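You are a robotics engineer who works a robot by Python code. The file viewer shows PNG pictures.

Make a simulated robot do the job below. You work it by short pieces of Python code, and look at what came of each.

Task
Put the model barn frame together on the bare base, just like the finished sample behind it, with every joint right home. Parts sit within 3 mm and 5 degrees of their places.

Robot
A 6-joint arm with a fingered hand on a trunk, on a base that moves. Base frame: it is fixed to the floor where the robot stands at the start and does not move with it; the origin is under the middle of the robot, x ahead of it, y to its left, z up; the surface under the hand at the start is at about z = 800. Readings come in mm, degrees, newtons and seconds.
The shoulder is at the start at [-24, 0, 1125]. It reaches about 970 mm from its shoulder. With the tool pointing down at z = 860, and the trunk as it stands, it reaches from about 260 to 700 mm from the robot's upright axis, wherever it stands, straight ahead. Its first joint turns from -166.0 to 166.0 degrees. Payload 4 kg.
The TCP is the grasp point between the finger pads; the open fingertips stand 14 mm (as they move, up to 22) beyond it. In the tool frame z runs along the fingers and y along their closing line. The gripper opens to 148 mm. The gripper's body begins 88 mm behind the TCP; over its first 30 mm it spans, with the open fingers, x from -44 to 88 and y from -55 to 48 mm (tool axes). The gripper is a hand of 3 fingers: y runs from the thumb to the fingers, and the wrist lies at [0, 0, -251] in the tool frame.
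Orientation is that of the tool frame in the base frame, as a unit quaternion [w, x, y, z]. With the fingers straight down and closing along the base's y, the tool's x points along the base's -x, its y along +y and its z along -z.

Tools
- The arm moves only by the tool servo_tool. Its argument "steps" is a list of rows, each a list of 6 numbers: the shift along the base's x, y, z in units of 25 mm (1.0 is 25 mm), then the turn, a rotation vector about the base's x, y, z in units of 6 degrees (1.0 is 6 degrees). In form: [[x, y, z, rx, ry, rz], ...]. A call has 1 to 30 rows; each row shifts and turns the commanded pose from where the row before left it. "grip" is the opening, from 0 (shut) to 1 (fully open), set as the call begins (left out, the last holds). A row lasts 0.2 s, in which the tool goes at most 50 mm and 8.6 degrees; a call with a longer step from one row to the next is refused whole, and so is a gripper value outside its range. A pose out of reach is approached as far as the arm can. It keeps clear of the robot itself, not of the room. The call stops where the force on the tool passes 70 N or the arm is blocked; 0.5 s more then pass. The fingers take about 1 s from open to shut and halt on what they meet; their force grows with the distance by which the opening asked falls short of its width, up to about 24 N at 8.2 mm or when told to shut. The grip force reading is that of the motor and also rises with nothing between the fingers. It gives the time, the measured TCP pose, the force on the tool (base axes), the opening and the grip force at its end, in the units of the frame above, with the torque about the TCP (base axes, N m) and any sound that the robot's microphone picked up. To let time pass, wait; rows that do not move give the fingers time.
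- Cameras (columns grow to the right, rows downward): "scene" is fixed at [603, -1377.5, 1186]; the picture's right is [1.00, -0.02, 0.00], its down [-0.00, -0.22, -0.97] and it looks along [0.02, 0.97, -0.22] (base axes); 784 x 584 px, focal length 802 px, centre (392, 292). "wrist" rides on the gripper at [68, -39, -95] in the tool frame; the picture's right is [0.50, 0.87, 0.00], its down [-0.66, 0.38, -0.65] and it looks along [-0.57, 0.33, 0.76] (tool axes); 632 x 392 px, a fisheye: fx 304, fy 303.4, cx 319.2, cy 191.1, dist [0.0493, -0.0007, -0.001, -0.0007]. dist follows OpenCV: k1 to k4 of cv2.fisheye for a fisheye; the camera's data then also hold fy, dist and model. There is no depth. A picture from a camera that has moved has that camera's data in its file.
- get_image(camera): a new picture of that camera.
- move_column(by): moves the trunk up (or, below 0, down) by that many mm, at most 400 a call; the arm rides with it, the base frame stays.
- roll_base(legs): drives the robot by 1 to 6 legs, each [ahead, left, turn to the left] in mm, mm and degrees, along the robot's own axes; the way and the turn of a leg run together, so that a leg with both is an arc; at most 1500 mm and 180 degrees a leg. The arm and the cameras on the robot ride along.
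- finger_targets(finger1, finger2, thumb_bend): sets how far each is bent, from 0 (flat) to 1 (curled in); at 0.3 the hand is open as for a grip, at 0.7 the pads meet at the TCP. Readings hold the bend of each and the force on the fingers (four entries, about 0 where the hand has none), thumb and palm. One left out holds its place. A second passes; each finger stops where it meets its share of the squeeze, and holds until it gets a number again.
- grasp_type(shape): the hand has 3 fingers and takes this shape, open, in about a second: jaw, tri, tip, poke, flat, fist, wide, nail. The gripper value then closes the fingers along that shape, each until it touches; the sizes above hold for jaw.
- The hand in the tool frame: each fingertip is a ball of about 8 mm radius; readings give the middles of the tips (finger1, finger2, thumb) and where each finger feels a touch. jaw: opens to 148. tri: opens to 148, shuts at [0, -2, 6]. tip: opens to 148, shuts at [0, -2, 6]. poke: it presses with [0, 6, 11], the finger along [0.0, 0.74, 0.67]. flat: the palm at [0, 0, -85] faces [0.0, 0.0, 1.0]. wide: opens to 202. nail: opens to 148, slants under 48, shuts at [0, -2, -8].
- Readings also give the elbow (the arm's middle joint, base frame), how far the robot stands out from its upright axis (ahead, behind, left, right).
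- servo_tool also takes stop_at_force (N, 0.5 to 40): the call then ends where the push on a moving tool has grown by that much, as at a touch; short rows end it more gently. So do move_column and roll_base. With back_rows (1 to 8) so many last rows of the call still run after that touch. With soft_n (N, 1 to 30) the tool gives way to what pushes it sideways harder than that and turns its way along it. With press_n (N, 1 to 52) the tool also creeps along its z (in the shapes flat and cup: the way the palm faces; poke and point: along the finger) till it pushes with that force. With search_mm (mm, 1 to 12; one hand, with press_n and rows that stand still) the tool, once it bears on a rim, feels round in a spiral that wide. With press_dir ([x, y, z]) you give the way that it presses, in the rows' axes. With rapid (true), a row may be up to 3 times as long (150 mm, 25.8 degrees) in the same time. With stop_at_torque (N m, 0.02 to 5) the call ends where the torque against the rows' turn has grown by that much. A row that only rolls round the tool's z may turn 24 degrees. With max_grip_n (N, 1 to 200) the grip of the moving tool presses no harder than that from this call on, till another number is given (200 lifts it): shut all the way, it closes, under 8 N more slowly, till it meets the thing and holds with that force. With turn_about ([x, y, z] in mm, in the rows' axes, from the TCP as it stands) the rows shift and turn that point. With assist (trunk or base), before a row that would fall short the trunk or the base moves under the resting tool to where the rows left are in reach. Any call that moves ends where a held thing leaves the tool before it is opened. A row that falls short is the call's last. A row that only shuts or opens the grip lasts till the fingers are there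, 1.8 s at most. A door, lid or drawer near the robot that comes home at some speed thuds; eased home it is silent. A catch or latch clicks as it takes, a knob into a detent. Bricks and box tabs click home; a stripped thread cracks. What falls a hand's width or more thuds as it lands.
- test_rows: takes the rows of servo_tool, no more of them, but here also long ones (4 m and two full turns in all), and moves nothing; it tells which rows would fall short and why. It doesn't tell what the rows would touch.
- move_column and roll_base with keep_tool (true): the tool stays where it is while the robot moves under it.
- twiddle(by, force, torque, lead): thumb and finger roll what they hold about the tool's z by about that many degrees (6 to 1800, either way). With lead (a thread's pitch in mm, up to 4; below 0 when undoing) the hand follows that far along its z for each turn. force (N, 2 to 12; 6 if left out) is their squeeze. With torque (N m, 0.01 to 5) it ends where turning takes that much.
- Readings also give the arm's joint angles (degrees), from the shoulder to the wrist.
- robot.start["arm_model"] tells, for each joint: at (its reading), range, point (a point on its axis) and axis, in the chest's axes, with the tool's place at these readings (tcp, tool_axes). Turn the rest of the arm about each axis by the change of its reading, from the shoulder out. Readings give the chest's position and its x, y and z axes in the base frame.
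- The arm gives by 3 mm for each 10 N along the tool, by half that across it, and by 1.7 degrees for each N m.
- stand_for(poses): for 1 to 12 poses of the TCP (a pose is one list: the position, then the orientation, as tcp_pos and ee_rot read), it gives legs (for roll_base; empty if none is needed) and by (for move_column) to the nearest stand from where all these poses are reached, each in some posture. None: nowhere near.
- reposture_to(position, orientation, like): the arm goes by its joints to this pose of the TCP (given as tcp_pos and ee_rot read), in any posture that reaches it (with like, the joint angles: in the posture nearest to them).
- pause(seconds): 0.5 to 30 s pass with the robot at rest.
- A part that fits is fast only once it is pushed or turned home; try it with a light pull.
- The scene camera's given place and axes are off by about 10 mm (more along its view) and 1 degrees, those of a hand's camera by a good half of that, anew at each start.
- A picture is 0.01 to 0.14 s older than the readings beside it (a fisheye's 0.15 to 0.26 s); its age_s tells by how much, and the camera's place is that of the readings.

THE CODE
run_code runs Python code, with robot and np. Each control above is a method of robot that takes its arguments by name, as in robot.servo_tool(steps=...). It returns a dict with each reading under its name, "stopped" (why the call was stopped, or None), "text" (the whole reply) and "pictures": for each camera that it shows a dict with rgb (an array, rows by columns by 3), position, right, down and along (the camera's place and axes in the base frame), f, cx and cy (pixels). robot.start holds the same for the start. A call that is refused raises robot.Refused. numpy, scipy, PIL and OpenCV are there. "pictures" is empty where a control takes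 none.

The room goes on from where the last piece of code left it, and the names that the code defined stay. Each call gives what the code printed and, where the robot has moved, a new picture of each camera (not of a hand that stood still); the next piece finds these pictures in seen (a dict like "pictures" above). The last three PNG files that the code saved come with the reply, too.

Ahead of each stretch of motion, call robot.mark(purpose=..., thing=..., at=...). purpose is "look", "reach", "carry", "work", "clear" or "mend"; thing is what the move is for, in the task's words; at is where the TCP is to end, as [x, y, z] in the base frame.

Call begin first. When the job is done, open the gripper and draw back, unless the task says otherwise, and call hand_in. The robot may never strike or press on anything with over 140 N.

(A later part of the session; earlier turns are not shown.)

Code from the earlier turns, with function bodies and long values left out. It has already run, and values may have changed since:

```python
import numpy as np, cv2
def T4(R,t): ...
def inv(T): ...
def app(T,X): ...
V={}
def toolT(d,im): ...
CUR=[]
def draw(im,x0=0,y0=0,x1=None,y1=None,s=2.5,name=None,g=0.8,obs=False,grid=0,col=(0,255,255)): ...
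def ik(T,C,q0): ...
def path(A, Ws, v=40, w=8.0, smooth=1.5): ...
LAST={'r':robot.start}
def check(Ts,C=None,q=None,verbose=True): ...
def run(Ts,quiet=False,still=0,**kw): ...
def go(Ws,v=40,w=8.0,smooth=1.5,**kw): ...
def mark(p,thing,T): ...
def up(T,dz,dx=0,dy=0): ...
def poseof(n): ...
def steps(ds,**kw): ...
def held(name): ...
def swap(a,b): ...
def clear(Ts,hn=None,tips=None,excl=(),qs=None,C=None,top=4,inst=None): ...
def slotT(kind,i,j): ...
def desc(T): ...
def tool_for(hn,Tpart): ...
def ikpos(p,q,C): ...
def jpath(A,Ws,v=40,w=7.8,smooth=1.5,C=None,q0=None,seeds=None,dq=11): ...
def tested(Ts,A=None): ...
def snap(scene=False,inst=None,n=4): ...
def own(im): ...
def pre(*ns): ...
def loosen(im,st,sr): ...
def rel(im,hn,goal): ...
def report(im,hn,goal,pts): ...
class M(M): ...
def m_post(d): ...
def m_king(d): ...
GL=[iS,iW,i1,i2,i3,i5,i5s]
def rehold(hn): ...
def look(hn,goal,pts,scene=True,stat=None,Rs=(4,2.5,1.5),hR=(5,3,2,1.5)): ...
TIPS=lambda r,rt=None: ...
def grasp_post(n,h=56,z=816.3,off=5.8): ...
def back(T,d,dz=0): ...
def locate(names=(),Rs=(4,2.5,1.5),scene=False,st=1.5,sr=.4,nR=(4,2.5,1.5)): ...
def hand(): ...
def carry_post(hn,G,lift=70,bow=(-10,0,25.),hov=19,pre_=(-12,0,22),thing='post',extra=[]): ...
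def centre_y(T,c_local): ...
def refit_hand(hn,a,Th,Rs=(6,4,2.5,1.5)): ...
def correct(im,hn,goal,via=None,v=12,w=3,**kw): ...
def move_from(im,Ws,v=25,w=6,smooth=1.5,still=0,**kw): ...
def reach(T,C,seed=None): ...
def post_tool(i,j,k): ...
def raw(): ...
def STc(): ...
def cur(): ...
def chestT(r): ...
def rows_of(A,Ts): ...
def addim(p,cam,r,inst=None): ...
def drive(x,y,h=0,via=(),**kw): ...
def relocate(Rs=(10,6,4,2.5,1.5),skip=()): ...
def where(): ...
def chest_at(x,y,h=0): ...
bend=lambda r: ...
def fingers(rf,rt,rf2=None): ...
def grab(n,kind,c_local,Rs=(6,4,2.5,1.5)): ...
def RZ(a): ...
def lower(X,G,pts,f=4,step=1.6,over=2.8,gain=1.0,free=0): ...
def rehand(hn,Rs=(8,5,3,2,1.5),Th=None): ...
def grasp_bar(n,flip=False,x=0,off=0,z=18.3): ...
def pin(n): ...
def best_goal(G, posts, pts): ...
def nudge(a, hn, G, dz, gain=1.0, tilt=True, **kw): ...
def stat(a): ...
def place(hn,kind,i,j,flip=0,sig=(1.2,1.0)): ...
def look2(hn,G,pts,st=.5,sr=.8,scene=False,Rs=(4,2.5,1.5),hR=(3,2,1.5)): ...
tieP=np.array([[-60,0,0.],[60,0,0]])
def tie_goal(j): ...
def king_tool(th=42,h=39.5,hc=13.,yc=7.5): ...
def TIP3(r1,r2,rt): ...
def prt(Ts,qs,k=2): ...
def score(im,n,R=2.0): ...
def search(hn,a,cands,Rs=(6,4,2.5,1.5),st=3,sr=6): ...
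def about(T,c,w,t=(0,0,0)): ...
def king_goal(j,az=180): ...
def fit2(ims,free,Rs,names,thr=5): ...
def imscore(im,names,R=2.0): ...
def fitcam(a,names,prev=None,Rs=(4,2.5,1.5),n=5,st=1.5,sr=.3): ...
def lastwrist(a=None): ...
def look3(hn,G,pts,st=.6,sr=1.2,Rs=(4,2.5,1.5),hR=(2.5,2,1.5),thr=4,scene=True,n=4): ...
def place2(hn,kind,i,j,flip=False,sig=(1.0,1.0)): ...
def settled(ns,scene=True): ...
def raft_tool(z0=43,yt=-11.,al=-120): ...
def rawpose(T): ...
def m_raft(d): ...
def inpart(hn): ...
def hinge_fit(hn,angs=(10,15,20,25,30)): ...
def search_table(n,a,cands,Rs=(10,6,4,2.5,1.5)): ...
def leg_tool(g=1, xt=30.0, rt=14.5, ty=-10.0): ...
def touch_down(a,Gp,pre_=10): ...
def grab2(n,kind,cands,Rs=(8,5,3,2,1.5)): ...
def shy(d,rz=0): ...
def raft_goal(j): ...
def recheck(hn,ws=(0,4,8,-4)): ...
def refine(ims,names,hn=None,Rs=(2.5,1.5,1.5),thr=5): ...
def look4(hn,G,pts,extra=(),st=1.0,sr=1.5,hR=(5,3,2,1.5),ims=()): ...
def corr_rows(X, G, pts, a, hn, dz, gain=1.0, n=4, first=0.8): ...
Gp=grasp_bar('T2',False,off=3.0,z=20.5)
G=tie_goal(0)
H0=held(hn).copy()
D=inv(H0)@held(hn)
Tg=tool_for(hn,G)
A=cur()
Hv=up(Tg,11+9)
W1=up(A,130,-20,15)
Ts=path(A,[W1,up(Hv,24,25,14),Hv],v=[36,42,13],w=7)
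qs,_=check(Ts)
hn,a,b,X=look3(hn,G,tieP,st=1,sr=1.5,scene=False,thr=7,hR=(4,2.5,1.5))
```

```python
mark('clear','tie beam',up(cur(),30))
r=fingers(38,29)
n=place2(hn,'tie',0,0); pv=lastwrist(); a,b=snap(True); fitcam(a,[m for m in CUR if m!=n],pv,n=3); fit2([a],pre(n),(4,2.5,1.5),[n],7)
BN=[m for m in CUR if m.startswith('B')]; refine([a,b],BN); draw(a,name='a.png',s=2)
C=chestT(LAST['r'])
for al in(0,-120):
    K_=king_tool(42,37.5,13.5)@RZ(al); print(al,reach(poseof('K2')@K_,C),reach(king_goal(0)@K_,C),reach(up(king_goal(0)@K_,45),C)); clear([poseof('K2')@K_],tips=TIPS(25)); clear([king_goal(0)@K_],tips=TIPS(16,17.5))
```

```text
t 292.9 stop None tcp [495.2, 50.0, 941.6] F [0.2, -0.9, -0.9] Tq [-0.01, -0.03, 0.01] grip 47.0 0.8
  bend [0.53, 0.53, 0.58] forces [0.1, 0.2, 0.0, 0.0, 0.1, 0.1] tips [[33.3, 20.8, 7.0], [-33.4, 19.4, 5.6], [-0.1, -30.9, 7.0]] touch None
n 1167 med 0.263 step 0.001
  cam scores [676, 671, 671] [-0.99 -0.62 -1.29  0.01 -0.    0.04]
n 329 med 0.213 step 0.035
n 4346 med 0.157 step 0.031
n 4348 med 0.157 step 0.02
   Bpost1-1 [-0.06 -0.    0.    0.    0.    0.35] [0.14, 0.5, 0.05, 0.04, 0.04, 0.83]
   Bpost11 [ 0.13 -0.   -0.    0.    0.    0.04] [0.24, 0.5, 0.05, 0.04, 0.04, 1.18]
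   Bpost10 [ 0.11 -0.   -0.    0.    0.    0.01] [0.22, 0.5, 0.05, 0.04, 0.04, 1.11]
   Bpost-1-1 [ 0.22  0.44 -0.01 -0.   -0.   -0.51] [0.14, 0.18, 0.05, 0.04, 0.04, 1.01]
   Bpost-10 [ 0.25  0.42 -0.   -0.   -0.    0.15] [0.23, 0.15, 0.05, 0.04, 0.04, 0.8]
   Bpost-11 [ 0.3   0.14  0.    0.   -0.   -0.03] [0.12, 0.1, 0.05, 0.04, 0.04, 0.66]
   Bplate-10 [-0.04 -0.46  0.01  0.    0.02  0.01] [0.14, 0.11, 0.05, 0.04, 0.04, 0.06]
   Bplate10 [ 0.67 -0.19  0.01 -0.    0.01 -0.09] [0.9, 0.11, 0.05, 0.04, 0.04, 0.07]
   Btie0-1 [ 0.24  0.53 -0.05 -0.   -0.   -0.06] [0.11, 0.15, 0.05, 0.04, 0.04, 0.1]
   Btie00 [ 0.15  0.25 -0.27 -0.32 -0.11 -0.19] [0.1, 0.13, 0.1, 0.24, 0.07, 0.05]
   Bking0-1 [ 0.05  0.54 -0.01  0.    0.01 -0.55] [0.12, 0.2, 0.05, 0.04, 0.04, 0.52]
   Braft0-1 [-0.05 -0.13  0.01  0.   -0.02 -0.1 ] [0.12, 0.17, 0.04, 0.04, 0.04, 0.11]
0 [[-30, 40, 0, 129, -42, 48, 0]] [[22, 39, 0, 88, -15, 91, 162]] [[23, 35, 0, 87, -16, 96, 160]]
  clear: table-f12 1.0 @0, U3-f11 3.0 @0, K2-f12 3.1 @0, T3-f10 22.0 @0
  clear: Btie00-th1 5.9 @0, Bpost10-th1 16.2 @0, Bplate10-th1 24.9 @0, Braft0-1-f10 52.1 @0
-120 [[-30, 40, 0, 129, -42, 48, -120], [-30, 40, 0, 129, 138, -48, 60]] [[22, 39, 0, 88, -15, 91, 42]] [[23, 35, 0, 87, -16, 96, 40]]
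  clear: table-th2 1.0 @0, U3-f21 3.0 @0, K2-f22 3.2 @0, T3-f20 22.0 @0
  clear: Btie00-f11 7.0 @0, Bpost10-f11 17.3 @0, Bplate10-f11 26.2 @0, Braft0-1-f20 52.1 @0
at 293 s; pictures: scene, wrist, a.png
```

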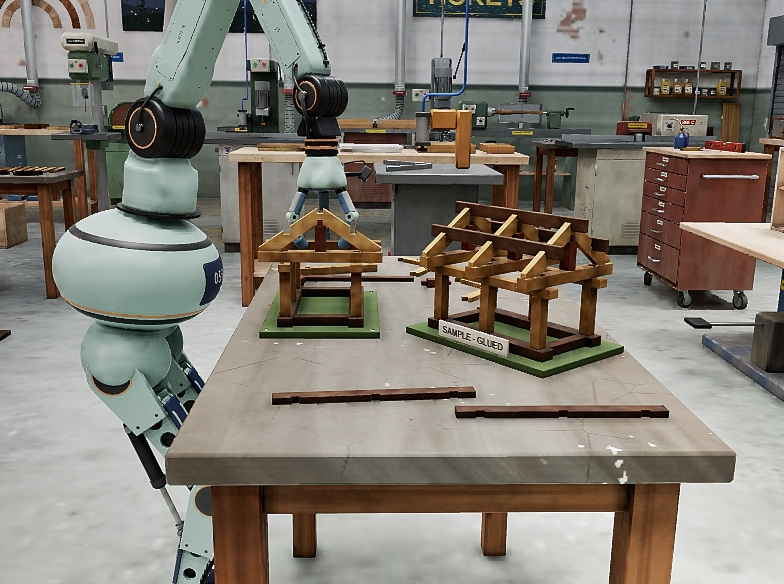

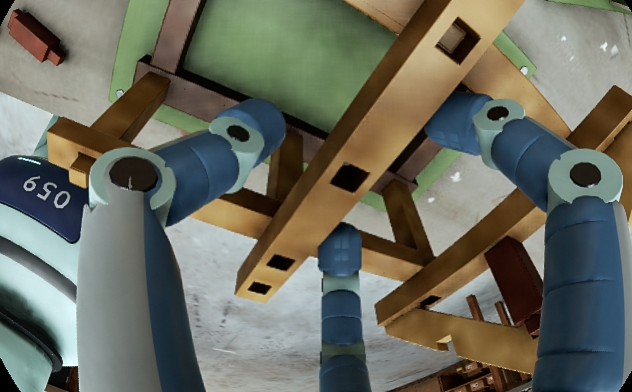

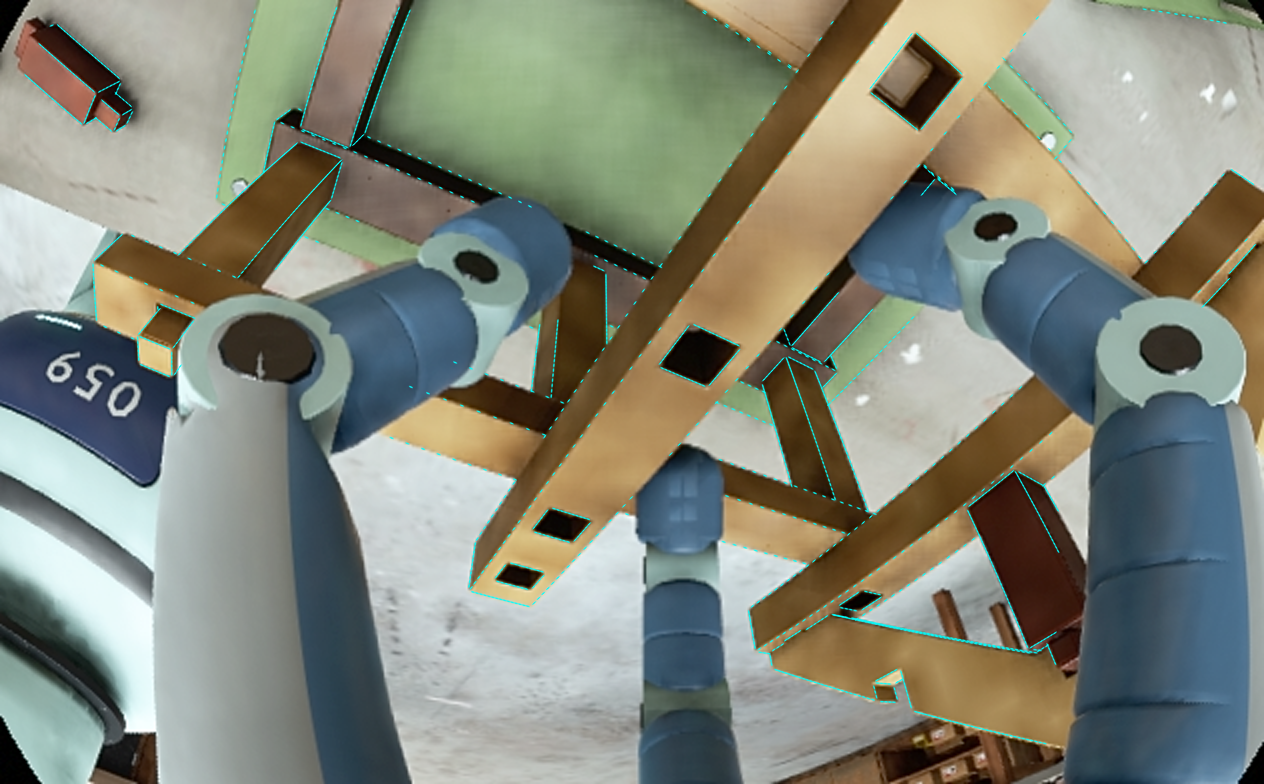

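```python
pin(n); GL.append(a)
Kt=king_tool(40,38.5,13.7); Gp=poseof('K2')@Kt; Hp=up(Gp,32); clear([Gp],tips=TIPS(25)); clear([king_goal(0)@Kt],tips=TIPS(16,17.5))
W=up(cur(),32,0,4); mark('clear','tie beam',W); r=go([W],v=18)
A=cur(); sd=reach(Hp,C)[0]
Ts,qs=jpath(A,[np.array([15,20,55.]),up(Hp,25,3,3),Hp],v=[0,48,20],seeds={1:sd,2:sd}); c=clear(Ts,qs=qs,tips=TIPS(30),top=6); ok=tested(Ts+[Gp]); prt(Ts,qs)
if ok and c>12:
    mark('reach','king post',Gp); r=run(Ts,still=2,grip=0.235); hand(); a=locate(['K2'],Rs=(6,4,2.5,1.5),nR=(6,4,2.5,1.5)); GL.append(a); draw(a,name='a.png',s=2)
```

```text
clear: table-f12 1.4 @0, U3-f11 3.0 @0, K2-f22 3.1 @0, T3-f10 22.6 @0
  clear: Btie00-th1 5.6 @0, Bpost10-th1 15.8 @0, Bplate10-th1 25.0 @0, Braft0-1-cam 51.6 @0
t 294.1 stop None tcp [495.3, 54.2, 973.2] F [-0.5, -0.1, 0.2] Tq [0.03, -0.02, 0.01] grip 45.5 0.0
  rows 24 min [-29.   3.   0. 126. -40.  36.  -6.] max [ 32.  34.   0. 133.   4.  51.  50.] end [-29.  34.   0. 131. -40.  49.  -4.]
  clear: Btie00-f22 18.5 @0, K2-f22 19.3 @23, U3-f12 27.5 @23, table-f22 31.8 @23, Bpost10-f12 35.3 @0, Bpost-10-f22 37.5 @0
  test: every row is in reach
[[ 496   60  973    1   -4 -100   32   10    0  126    4   36   50]
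 [ 494   92  983   -1   -6 -100   27    6    0  128    0   38   44]
 [ 491  122  989   -4   -9 -100   21    4    0  130   -5   39   38]
 [ 487  150  989   -7  -12  -99   15    3    0  131   -9   41   33]
 [ 481  176  986  -10  -16  -98    9    3    0  132  -13   43   27]
 [ 475  200  978  -14  -21  -97    3    4    0  133  -17   44   21]
 [ 468  222  967  -17  -26  -95   -3    7    0  133  -21   46   16]
 [ 459  241  952  -20  -33  -92   -9   10    0  133  -25   47   11]
 [ 451  259  935  -22  -40  -89  -15   15    0  133  -29   48    5]
 [ 441  275  914  -23  -48  -85  -21   20    0  133  -32   50    0]
 [ 431  290  892  -22  -57  -79  -27   26    0  132  -36   51   -4]
 [ 424  294  862  -20  -61  -77  -29   33    0  132  -39   49   -4]]
t 299.4 stop None tcp [422.3, 294.1, 857.1] F [0.1, 0.1, 0.7] Tq [0.0, -0.01, 0.02] grip 34.9 0.1
  bend [0.61, 0.61, 0.6] forces [0.0, 0.0, 0.0, 0.0, 0.0, 0.0] tips [[22.0, 13.5, 5.6], [-21.8, 12.6, 6.5], [0.2, -24.6, 6.3]] touch None
n 1586 med 0.236 step 0.006
im175.0=1.15(0.03)  im175.1=-2.15(0.05)  im175.2=-1.99(0.04)  im175.3=0.19(0.01)  im175.4=0.03(0.01)  im175.5=-0.01(0.01)
n 155 med 0.155 step 0.0
K2.x=418.90(0.04)  K2.y=278.97(0.06)  K2.a=71.68(0.11)
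at 299 s; pictures: scene, wrist, a.png
```

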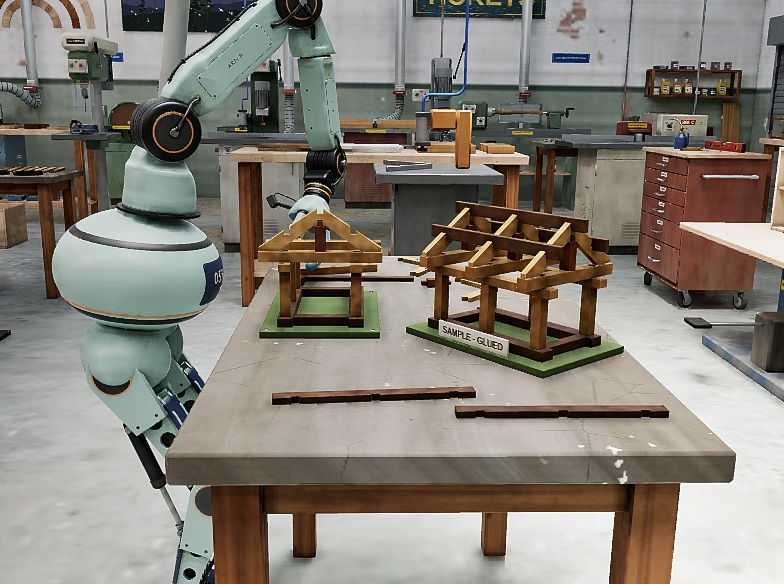

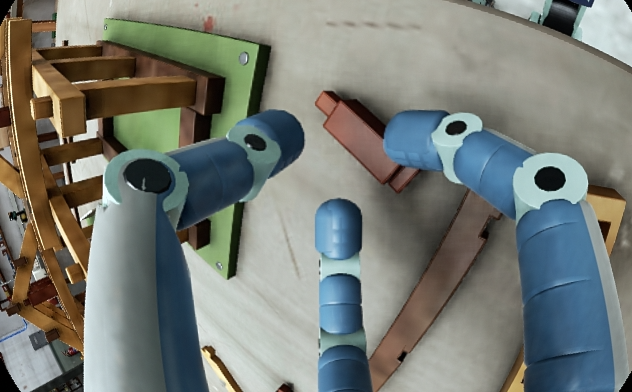

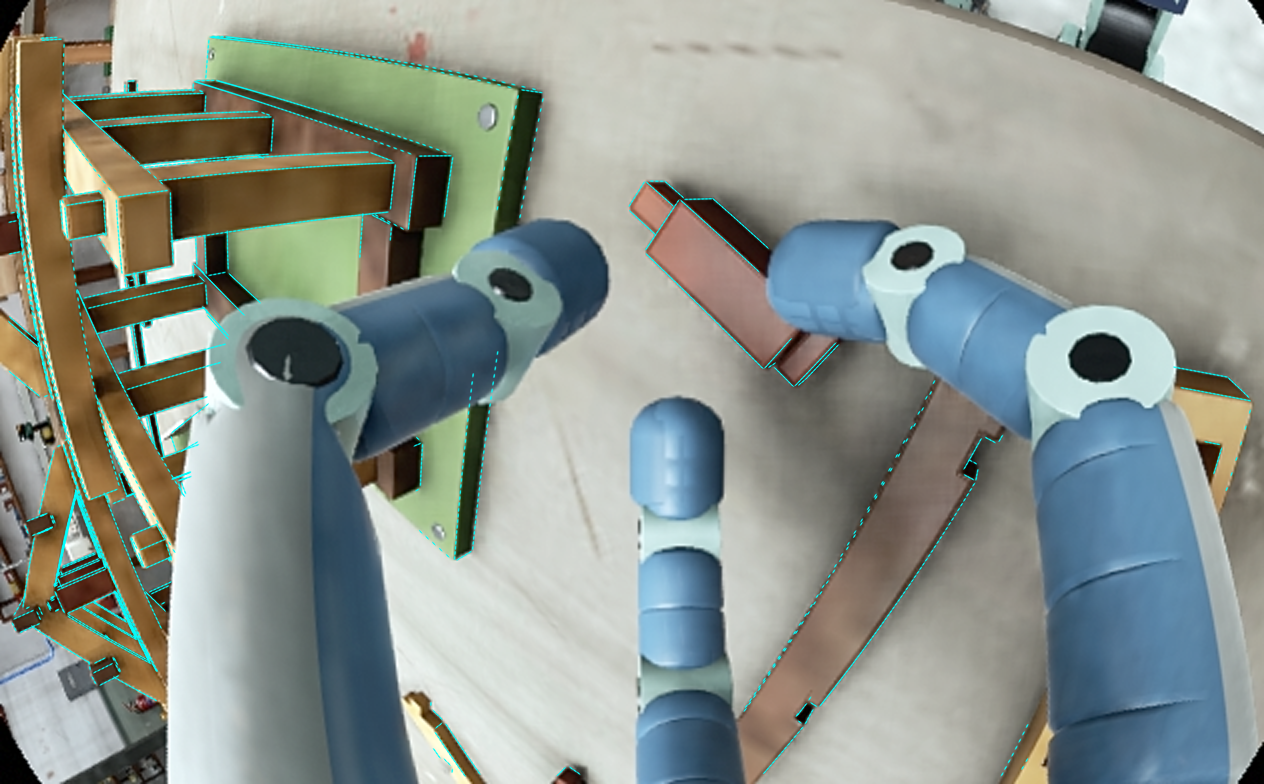

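```python
import inspect, time
Gp=poseof('K2')@Kt
print(desc(toolT(V,a)),'->',desc(Gp))
clear([up(Gp,z) for z in (20,10,5,0)],excl=['K2'],top=5)
r=move_from(a,[up(Gp,10),Gp],v=[22,10],still=2,stop_at_force=6)
hand()
a=snap(); fitcam(a,list(CUR),lastwrist() if False else None,n=2) if False else None
draw(a,name='k2.png')
```

```text
[421.64 293.66 857.25] rot [ -26.51 -161.25   59.3 ] -> [423.6  293.16 822.59] rot [ -26.04 -161.43   58.76]
  clear: table-f22 0.9 @3, U3-f11 2.9 @3, T3-f10 22.5 @3, base-th2 70.4 @3, Bplate-10-th1 89.5 @0
t 301.5 stop None tcp [423.4, 292.2, 822.3] F [-1.1, 0.2, -0.2] Tq [0.03, 0.0, 0.0] grip 34.9 0.0
  bend [0.61, 0.61, 0.6] forces [0.0, 0.0, 0.0, 0.1, 0.0, 0.0] tips [[22.0, 13.5, 5.6], [-21.8, 12.6, 6.5], [0.2, -24.6, 6.3]] touch None
at 301 s; pictures: scene, wrist, k2.png
```

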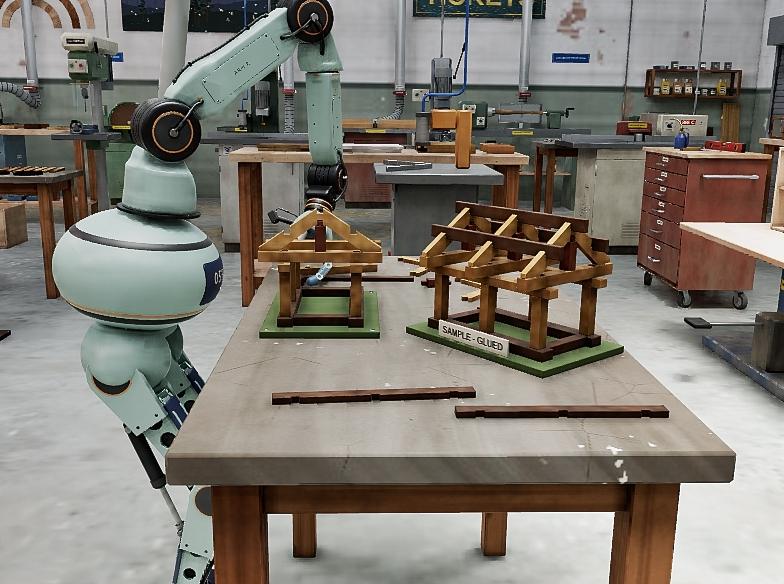

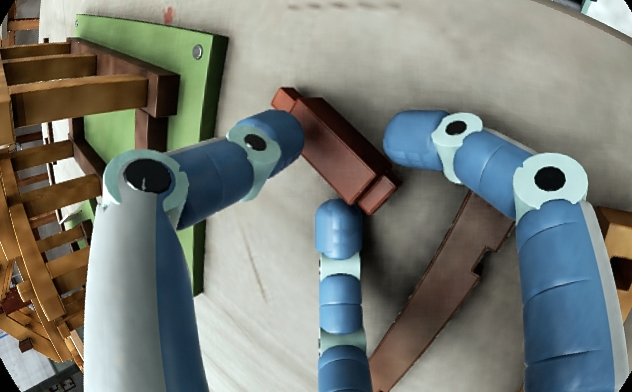

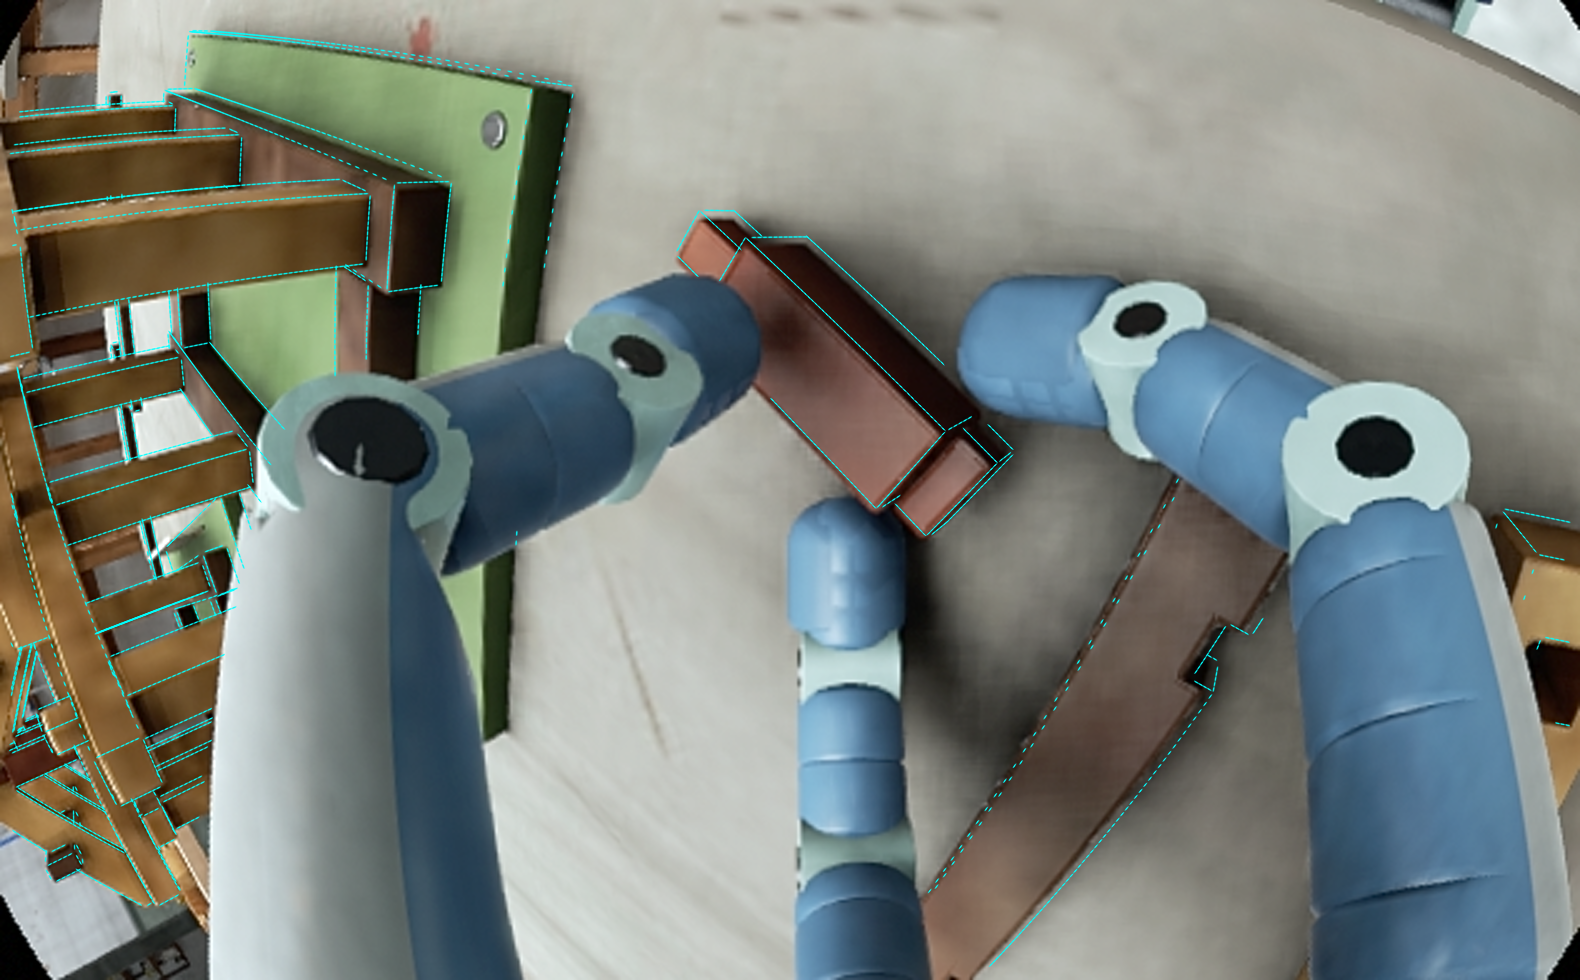

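```python
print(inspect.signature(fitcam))
fitcam(a,list(CUR),None,n=3) if False else None
pv=lastwrist(); 
try:
    fitcam(a,list(CUR),pv,n=3)
except Exception as e: print('ERR',e)
Tt=toolT(V,a); Pk=poseof('K2')
print('tips in part',app(inv(Pk)@Tt,LAST['r']['fingertips']).round(1).tolist(), 'tool z',Tt[2,3]-V['tz'])
print('tips z over table',(app(Tt,LAST['r']['fingertips'])[:,2]-V['tz']).round(1))
draw(a,200,50,480,260,s=5,name='k2.png')
```

```text
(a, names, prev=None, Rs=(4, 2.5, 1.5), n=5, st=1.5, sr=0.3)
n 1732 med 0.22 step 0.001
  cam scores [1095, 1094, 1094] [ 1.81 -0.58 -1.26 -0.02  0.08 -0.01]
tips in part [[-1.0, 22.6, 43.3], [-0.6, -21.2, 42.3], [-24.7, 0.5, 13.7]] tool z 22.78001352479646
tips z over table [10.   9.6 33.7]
at 301 s; pictures: k2.png
```

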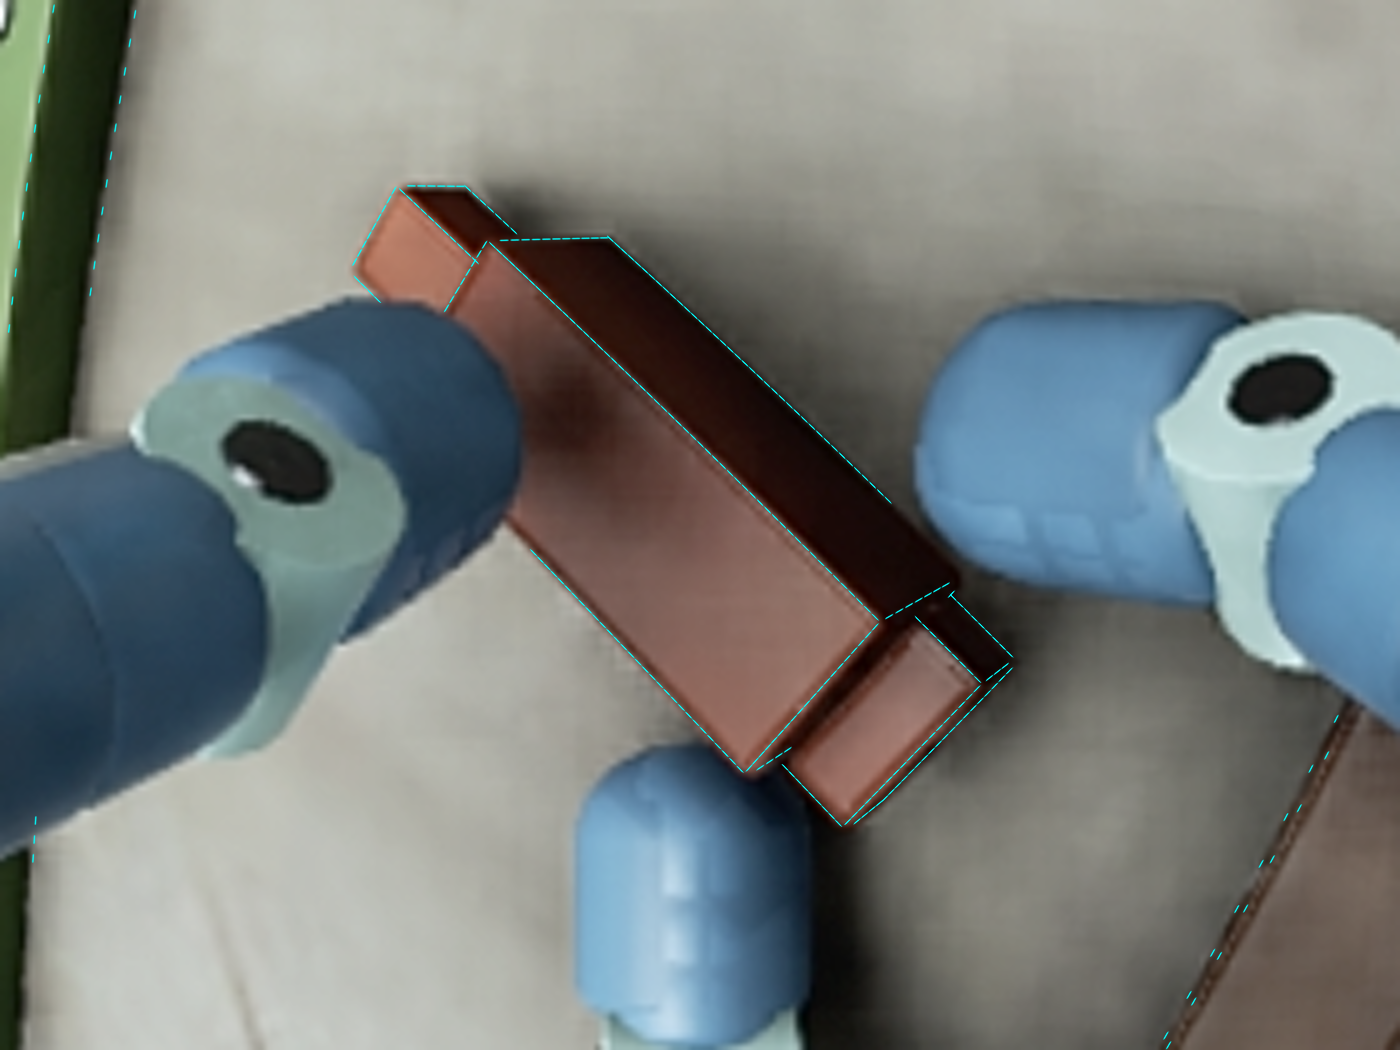

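```python
fingers(11.5,17.5)
hn,a=grab2('K2','king',[lambda T:T, lambda T:about(T,[0,0,38],[8,0,0]), lambda T:about(T,[0,0,38],[-8,0,0]), lambda T:about(T,[0,0,38],[0,0,8]), lambda T:about(T,[0,0,38],[0,0,-8]),lambda T:about(T,[0,0,38],[0,8,0]),lambda T:about(T,[0,0,38],[0,-8,0])])
draw(a,200,50,480,260,s=5,name='k2.png')
```

```text
t 302.7 stop None tcp [423.4, 292.1, 822.3] F [-0.2, 0.2, 0.5] Tq [0.04, 0.01, 0.04] grip 14.2 12.3
  bend [0.65, 0.66, 0.64] forces [11.9, 11.9, 0.1, 0.1, 0.1, 0.1] tips [[15.0, 6.1, 8.0], [-13.9, 6.2, 8.1], [0.2, -19.4, 6.6]] touch [[8.8, 5.8, 8.0], [-8.7, 5.6, 7.9], None]
n 1681 med 0.203 step 0.001
  cam scores [1089, 1088] [ 1.55 -0.88 -1.23 -0.04  0.08  0.01]
  scores [138, 127, 123, 121, 25, 22, 16]
n 190 med 0.207 step 0.011
  shifted [-1.67 -0.19 -4.16] rot [-1.57 -1.42 -1.67] z 22.994794418891388
  tips in part [[-1.8, 14.2, 40.5], [-0.7, -14.6, 39.8], [-19.2, -0.7, 21.9]] touch [[-1.8, 8.1, 40.1], [-1.4, -9.4, 39.6], None]
at 303 s; pictures: scene, wrist, k2.png
```

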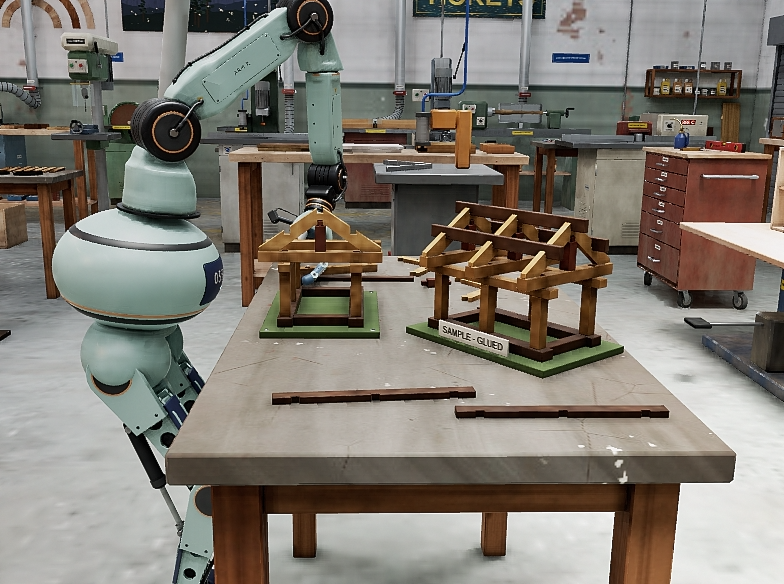

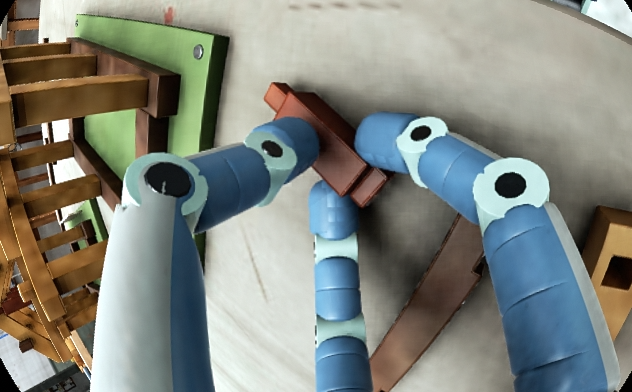

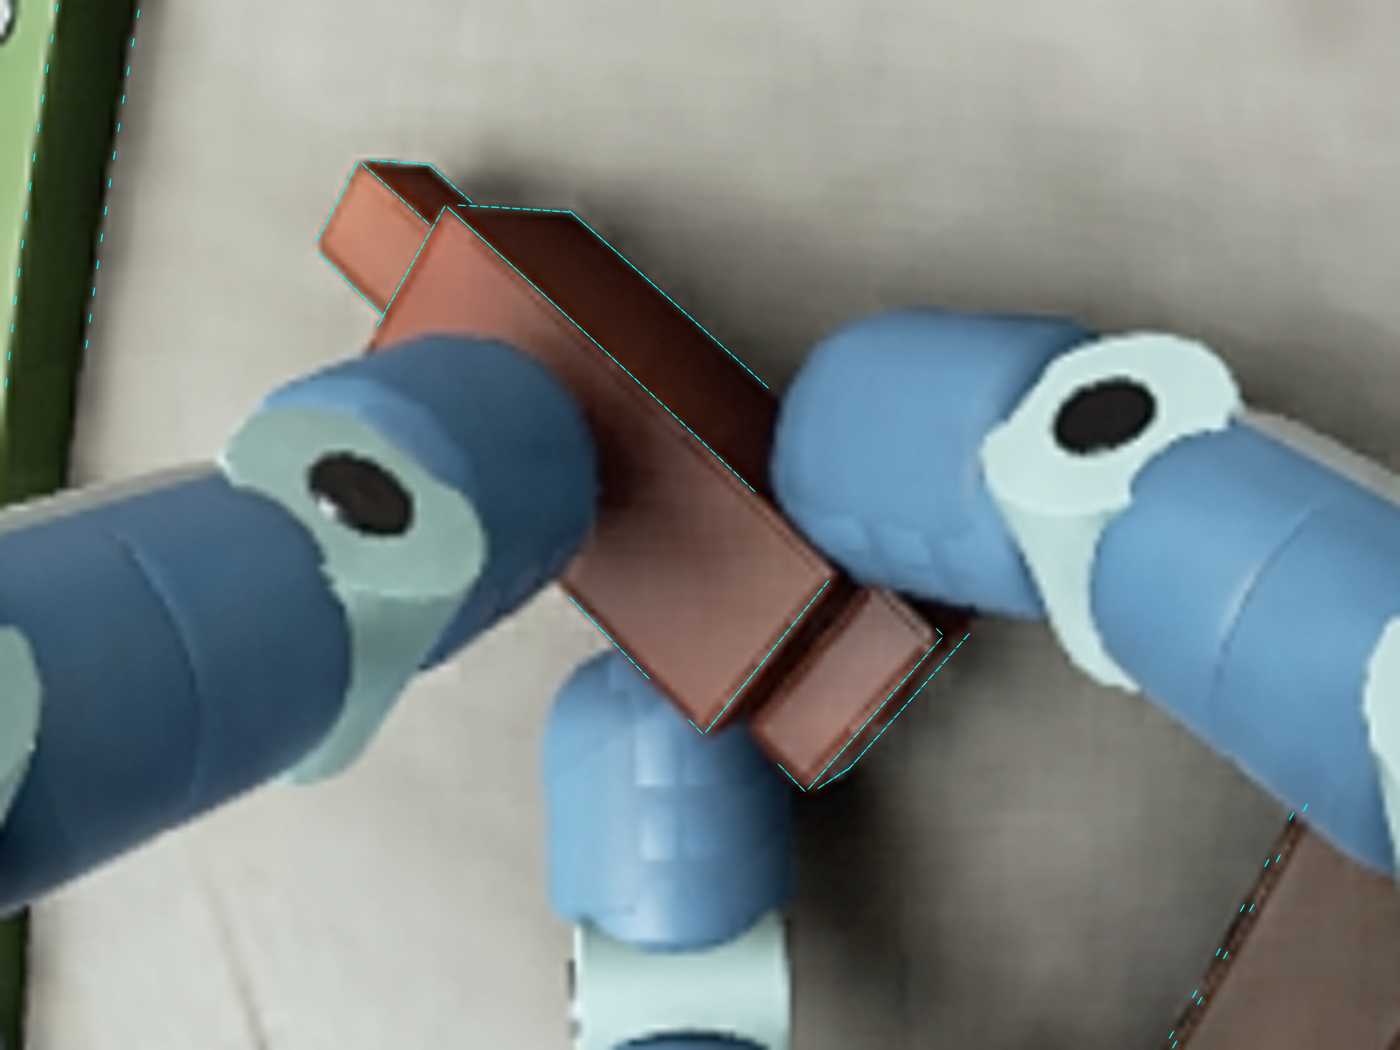

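```python
G=king_goal(0); Tg=tool_for(hn,G); A=cur()
print('goal tool',desc(Tg)); print(Tg.round(2))
C=chestT(LAST['r'])
qg,e=ik(up(Tg,23),C,[22,39,0,88,-15,91,162]); print(qg.round(),e)
L=up(A,60)
W2=up(Tg,75,0,60)
Ts,qs=jpath(A,[up(A,25),np.array([0,0,25.]),up(Tg,60,0,25),up(Tg,23)],v=[22,0,40,20],w=7.5,seeds={2:qg})
clear(Ts[3:],hn,qs=qs[3:,:7],excl=[hn],top=6); tested(Ts); prt(Ts,qs)
```

```text
goal tool [506.33  48.67 980.41] rot [100.06 -95.02 -41.61]
[[  0.06  -0.66  -0.75 506.33]
 [ -1.    -0.02  -0.06  48.67]
 [  0.02   0.75  -0.66 980.41]
 [  0.     0.     0.     1.  ]]
[ 22.  36.   0.  89. -17.  93. 161.] 1.6290523702788498e-11
  rows 37 min [-29.  24.   0.  89. -42.  46.  -2.] max [ 22.  38.   0. 131. -16.  96. 161.] end [ 22.  36.   0.  89. -17.  93. 161.]
  clear: Bplate-10-held 9.3 @14, Btie00-held 10.0 @33, Bpost-11-held 15.3 @18, Bplate-10-f22 22.1 @10, Btie00-th1 31.7 @33, Bpost-11-f22 31.7 @12
  test: every row is in reach
[[ 425  292  828  -20  -61  -77  -29   38    0  130  -42   46   -1]
 [ 427  285  855  -22  -61  -76  -28   34    0  131  -40   49    2]
 [ 432  271  872  -25  -62  -75  -25   32    0  130  -39   52   12]
 [ 437  258  889  -29  -62  -73  -22   30    0  129  -37   55   22]
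 [ 442  245  905  -33  -61  -72  -20   28    0  128  -35   58   32]
 [ 447  232  919  -37  -60  -71  -17   27    0  126  -34   61   42]
 [ 452  219  934  -41  -58  -71  -14   26    0  125  -32   64   52]
 [ 457  205  947  -46  -55  -70  -11   25    0  122  -31   67   62]
 [ 462  192  960  -50  -52  -69   -7   25    0  120  -29   70   72]
 [ 467  179  972  -54  -49  -69   -4   24    0  117  -28   73   82]
 [ 472  165  983  -58  -44  -68   -1   24    0  114  -26   76   93]
 [ 477  152  994  -62  -40  -68    2   25    0  111  -25   79  103]
 [ 482  138 1004  -66  -34  -67    5   25    0  108  -23   82  113]
 [ 488  124 1013  -69  -29  -67    9   26    0  104  -22   86  124]
 [ 493  110 1022  -71  -22  -67   12   28    0  100  -20   89  135]
 [ 498   95 1030  -73  -16  -66   15   29    0   96  -18   92  145]
 [ 504   81 1037  -74   -9  -66   18   31    0   92  -17   95  157]
 [ 506   62 1024  -75   -6  -66   20   34    0   89  -17   95  161]
 [ 506   49 1003  -75   -6  -66   22   36    0   89  -17   93  161]]
at 303 s; pictures: scene, wrist
```

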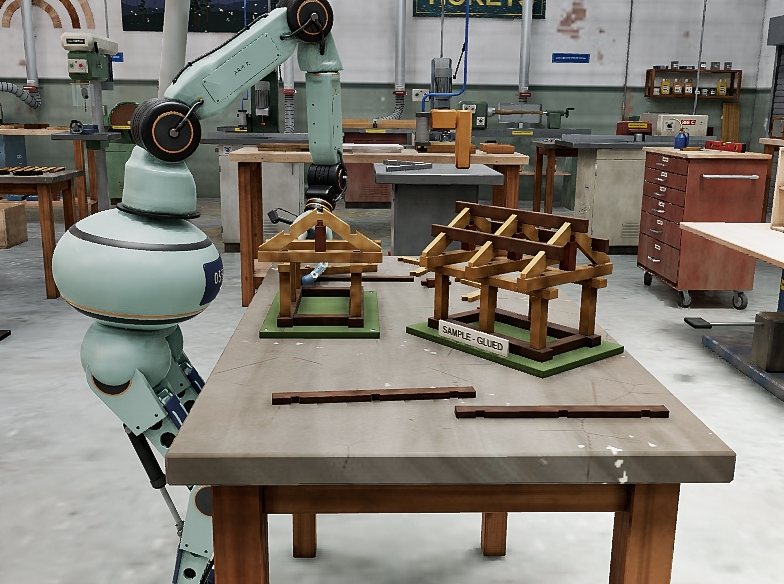

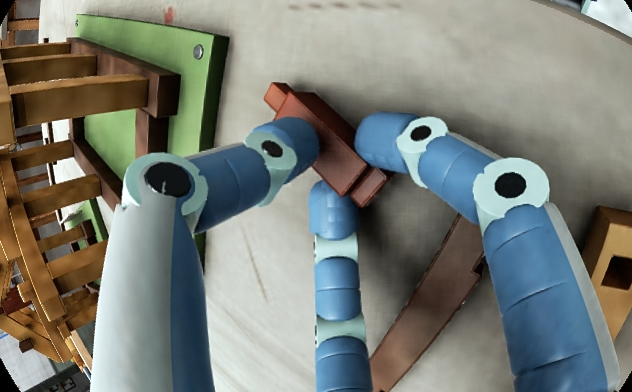

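```python
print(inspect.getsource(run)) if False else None
Ts,qs=jpath(A,[up(A,25),np.array([0,10,55.]),up(Tg,55,0,15),up(Tg,24)],v=[22,0,40,20],w=7.5,seeds={2:qg})
clear(Ts[3:],hn,qs=qs[3:,:7],excl=[hn],top=6); tested(Ts)
mark('carry','king post',up(Tg,0))
r=run(Ts[:9],still=0); hand()
```

```text
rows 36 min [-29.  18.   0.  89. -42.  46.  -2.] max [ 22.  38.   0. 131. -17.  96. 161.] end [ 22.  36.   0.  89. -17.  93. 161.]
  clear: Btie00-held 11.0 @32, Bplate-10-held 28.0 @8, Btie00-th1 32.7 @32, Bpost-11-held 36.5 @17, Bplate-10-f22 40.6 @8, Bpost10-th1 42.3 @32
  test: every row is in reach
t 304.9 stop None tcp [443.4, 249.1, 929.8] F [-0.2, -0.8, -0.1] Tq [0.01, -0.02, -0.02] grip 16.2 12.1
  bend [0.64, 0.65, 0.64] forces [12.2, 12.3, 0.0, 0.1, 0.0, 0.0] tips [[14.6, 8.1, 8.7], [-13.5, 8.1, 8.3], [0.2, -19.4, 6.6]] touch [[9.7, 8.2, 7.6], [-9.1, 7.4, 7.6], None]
at 305 s; pictures: scene, wrist
```

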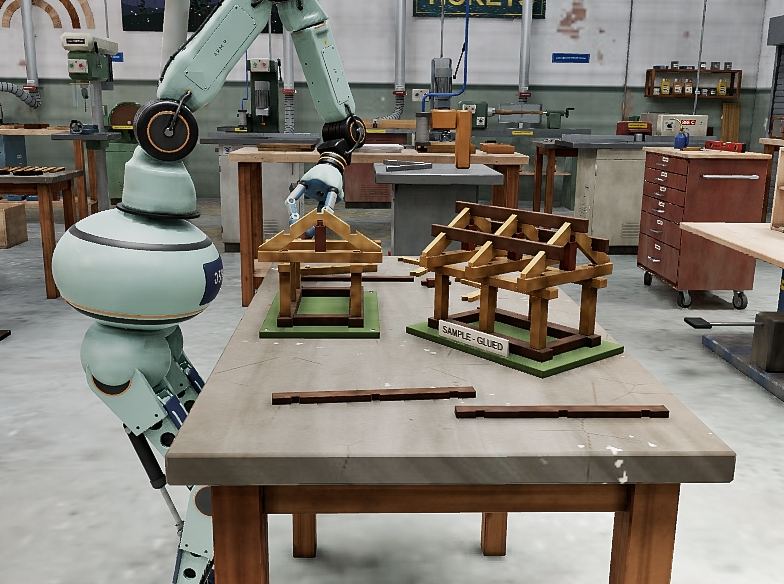

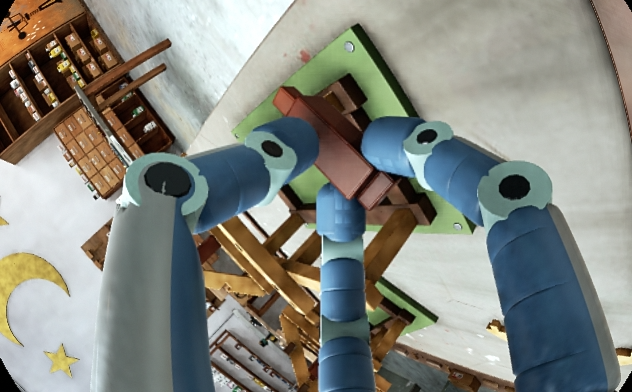

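```python
Hprev=held(hn).copy(); hn=rehold(hn); a=snap()
H=search(hn,a,[T4(np.eye(3),[0,2,0])@about(Hprev,[0,0,40],[0,w,0]) for w in (0,6,-6)],Rs=(6,4,2.5,1.5)); inpart(hn); print(desc(inv(Hprev)@H))
draw(a,200,50,480,260,s=5,name='k2.png')
Tg=tool_for(hn,G); qg,e=ik(up(Tg,23),C,[22,39,0,88,-15,91,162]); print(qg.round(),e)
A=cur()
Ts,qs=jpath(A,[up(A,0.1),np.array([0,0,30.]),up(Tg,52,0,15),up(Tg,24)],v=[22,0,40,20],w=7.7,seeds={2:qg})
clear(Ts,hn,qs=qs[:,:7],excl=[hn],top=6); tested(Ts)
```

```text
scores [67, 66, 64]
n 160 med 0.47 step 0.051
  tips in part [[-3.4, 15.4, 40.7], [-4.6, -12.7, 40.3], [-24.1, 2.1, 21.7]] touch [[-4.3, 10.5, 41.4], [-5.5, -8.3, 40.4], None]
[ 5.6  -1.19  0.9 ] rot [-0.02 -1.57  3.86]
[ 23.  36.   0.  87. -15.  94. 162.] 5.827640046179091e-12
  rows 28 min [-20.  19.   0.  87. -35.  59.  34.] max [ 23.  36.   0. 129. -14.  96. 162.] end [ 23.  36.   0.  87. -15.  94. 162.]
  clear: Btie00-held 11.0 @27, Bplate-10-held 20.3 @4, Bpost-11-held 27.0 @11, Btie00-th1 33.0 @27, Bplate-10-f22 38.7 @3, Bpost10-th1 41.3 @27
  test: every row is in reach
at 305 s; pictures: scene, wrist, k2.png
```

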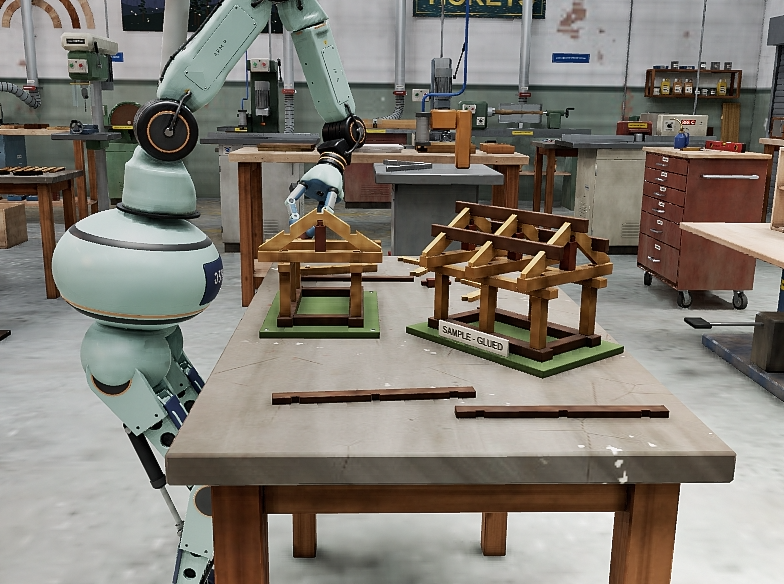

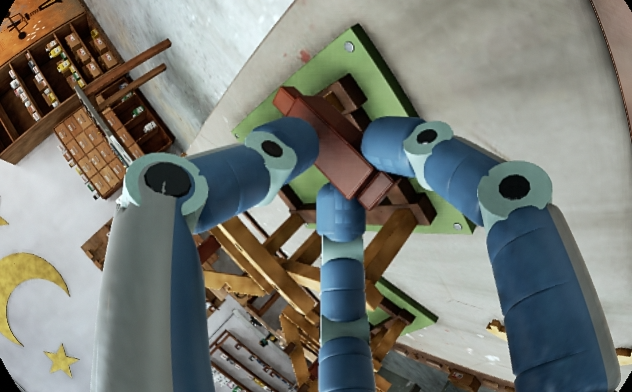

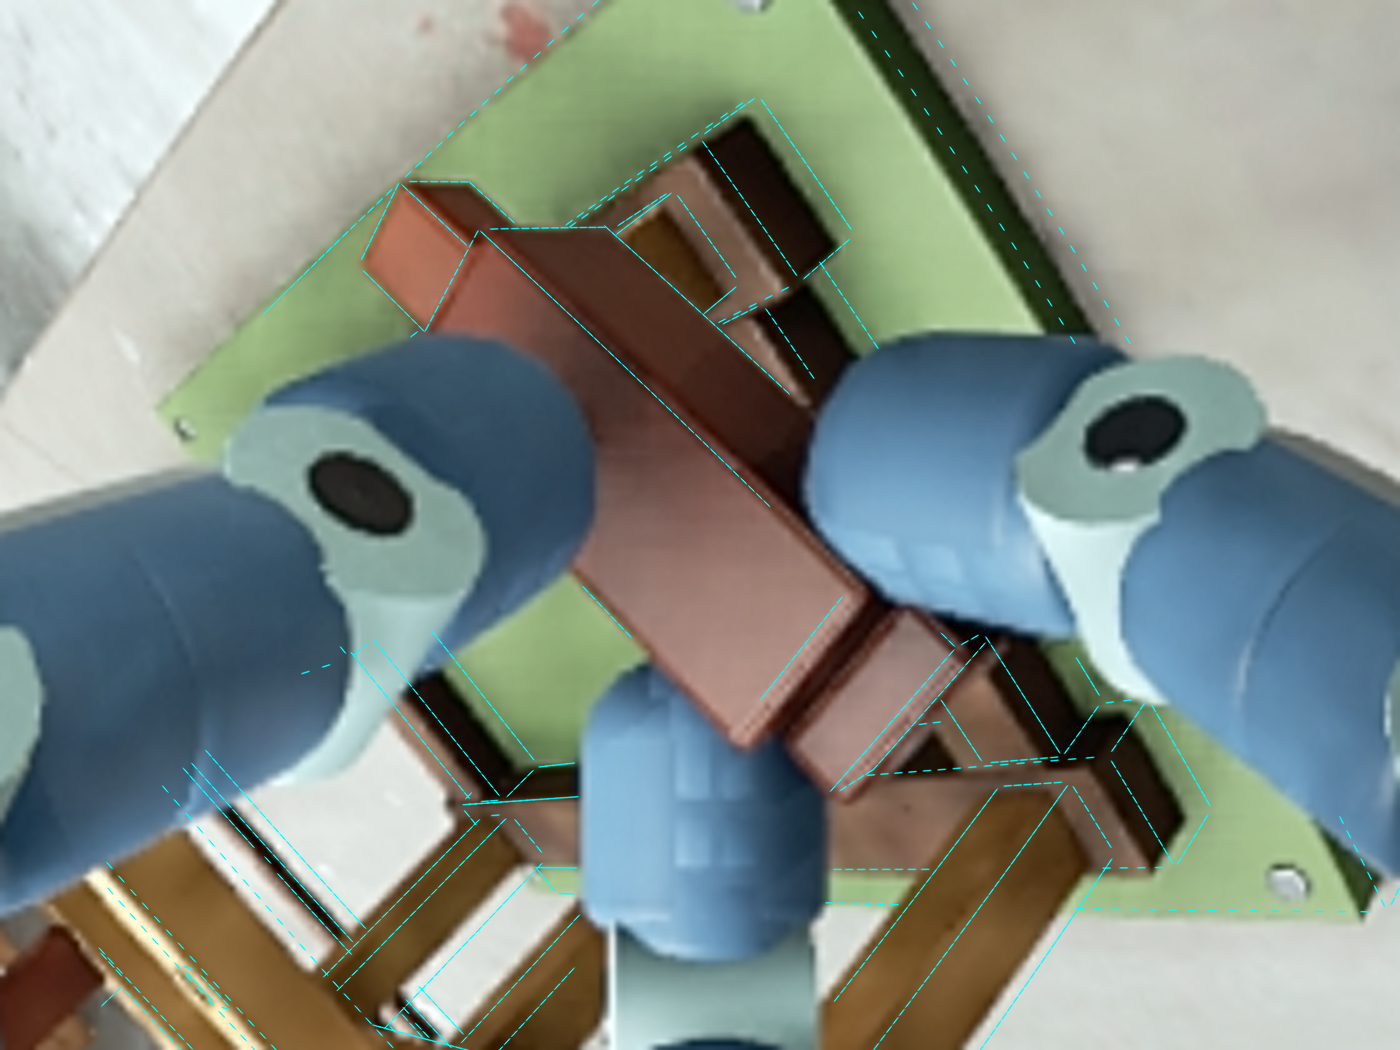

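```python
cs=[T4(np.eye(3),[0,dy,dz])@about(Hprev,[0,0,40],[0,w,0]) for w in (0,5,-5,10,-10) for dy,dz in ((2,0),(3,-1),(4,0))]
H=search(hn,a,cs,Rs=(3,2,1.5),st=1.5,sr=4); inpart(hn); print(desc(inv(Hprev)@H))
draw(a,200,50,480,260,s=5,name='k2.png')
```

```text
scores [105, 105, 99, 66, 66, 63, 58, 54, 52, 45, 40, 35, 28, 27, 24]
n 175 med 0.162 step 0.015
  tips in part [[-2.2, 14.0, 39.1], [-1.9, -14.1, 38.6], [-22.1, -0.2, 20.0]] touch [[-2.8, 9.1, 39.8], [-3.0, -9.7, 38.7], None]
[ 3.46 -0.2   2.47] rot [-0.18 -1.49  0.92]
at 305 s; pictures: k2.png
```

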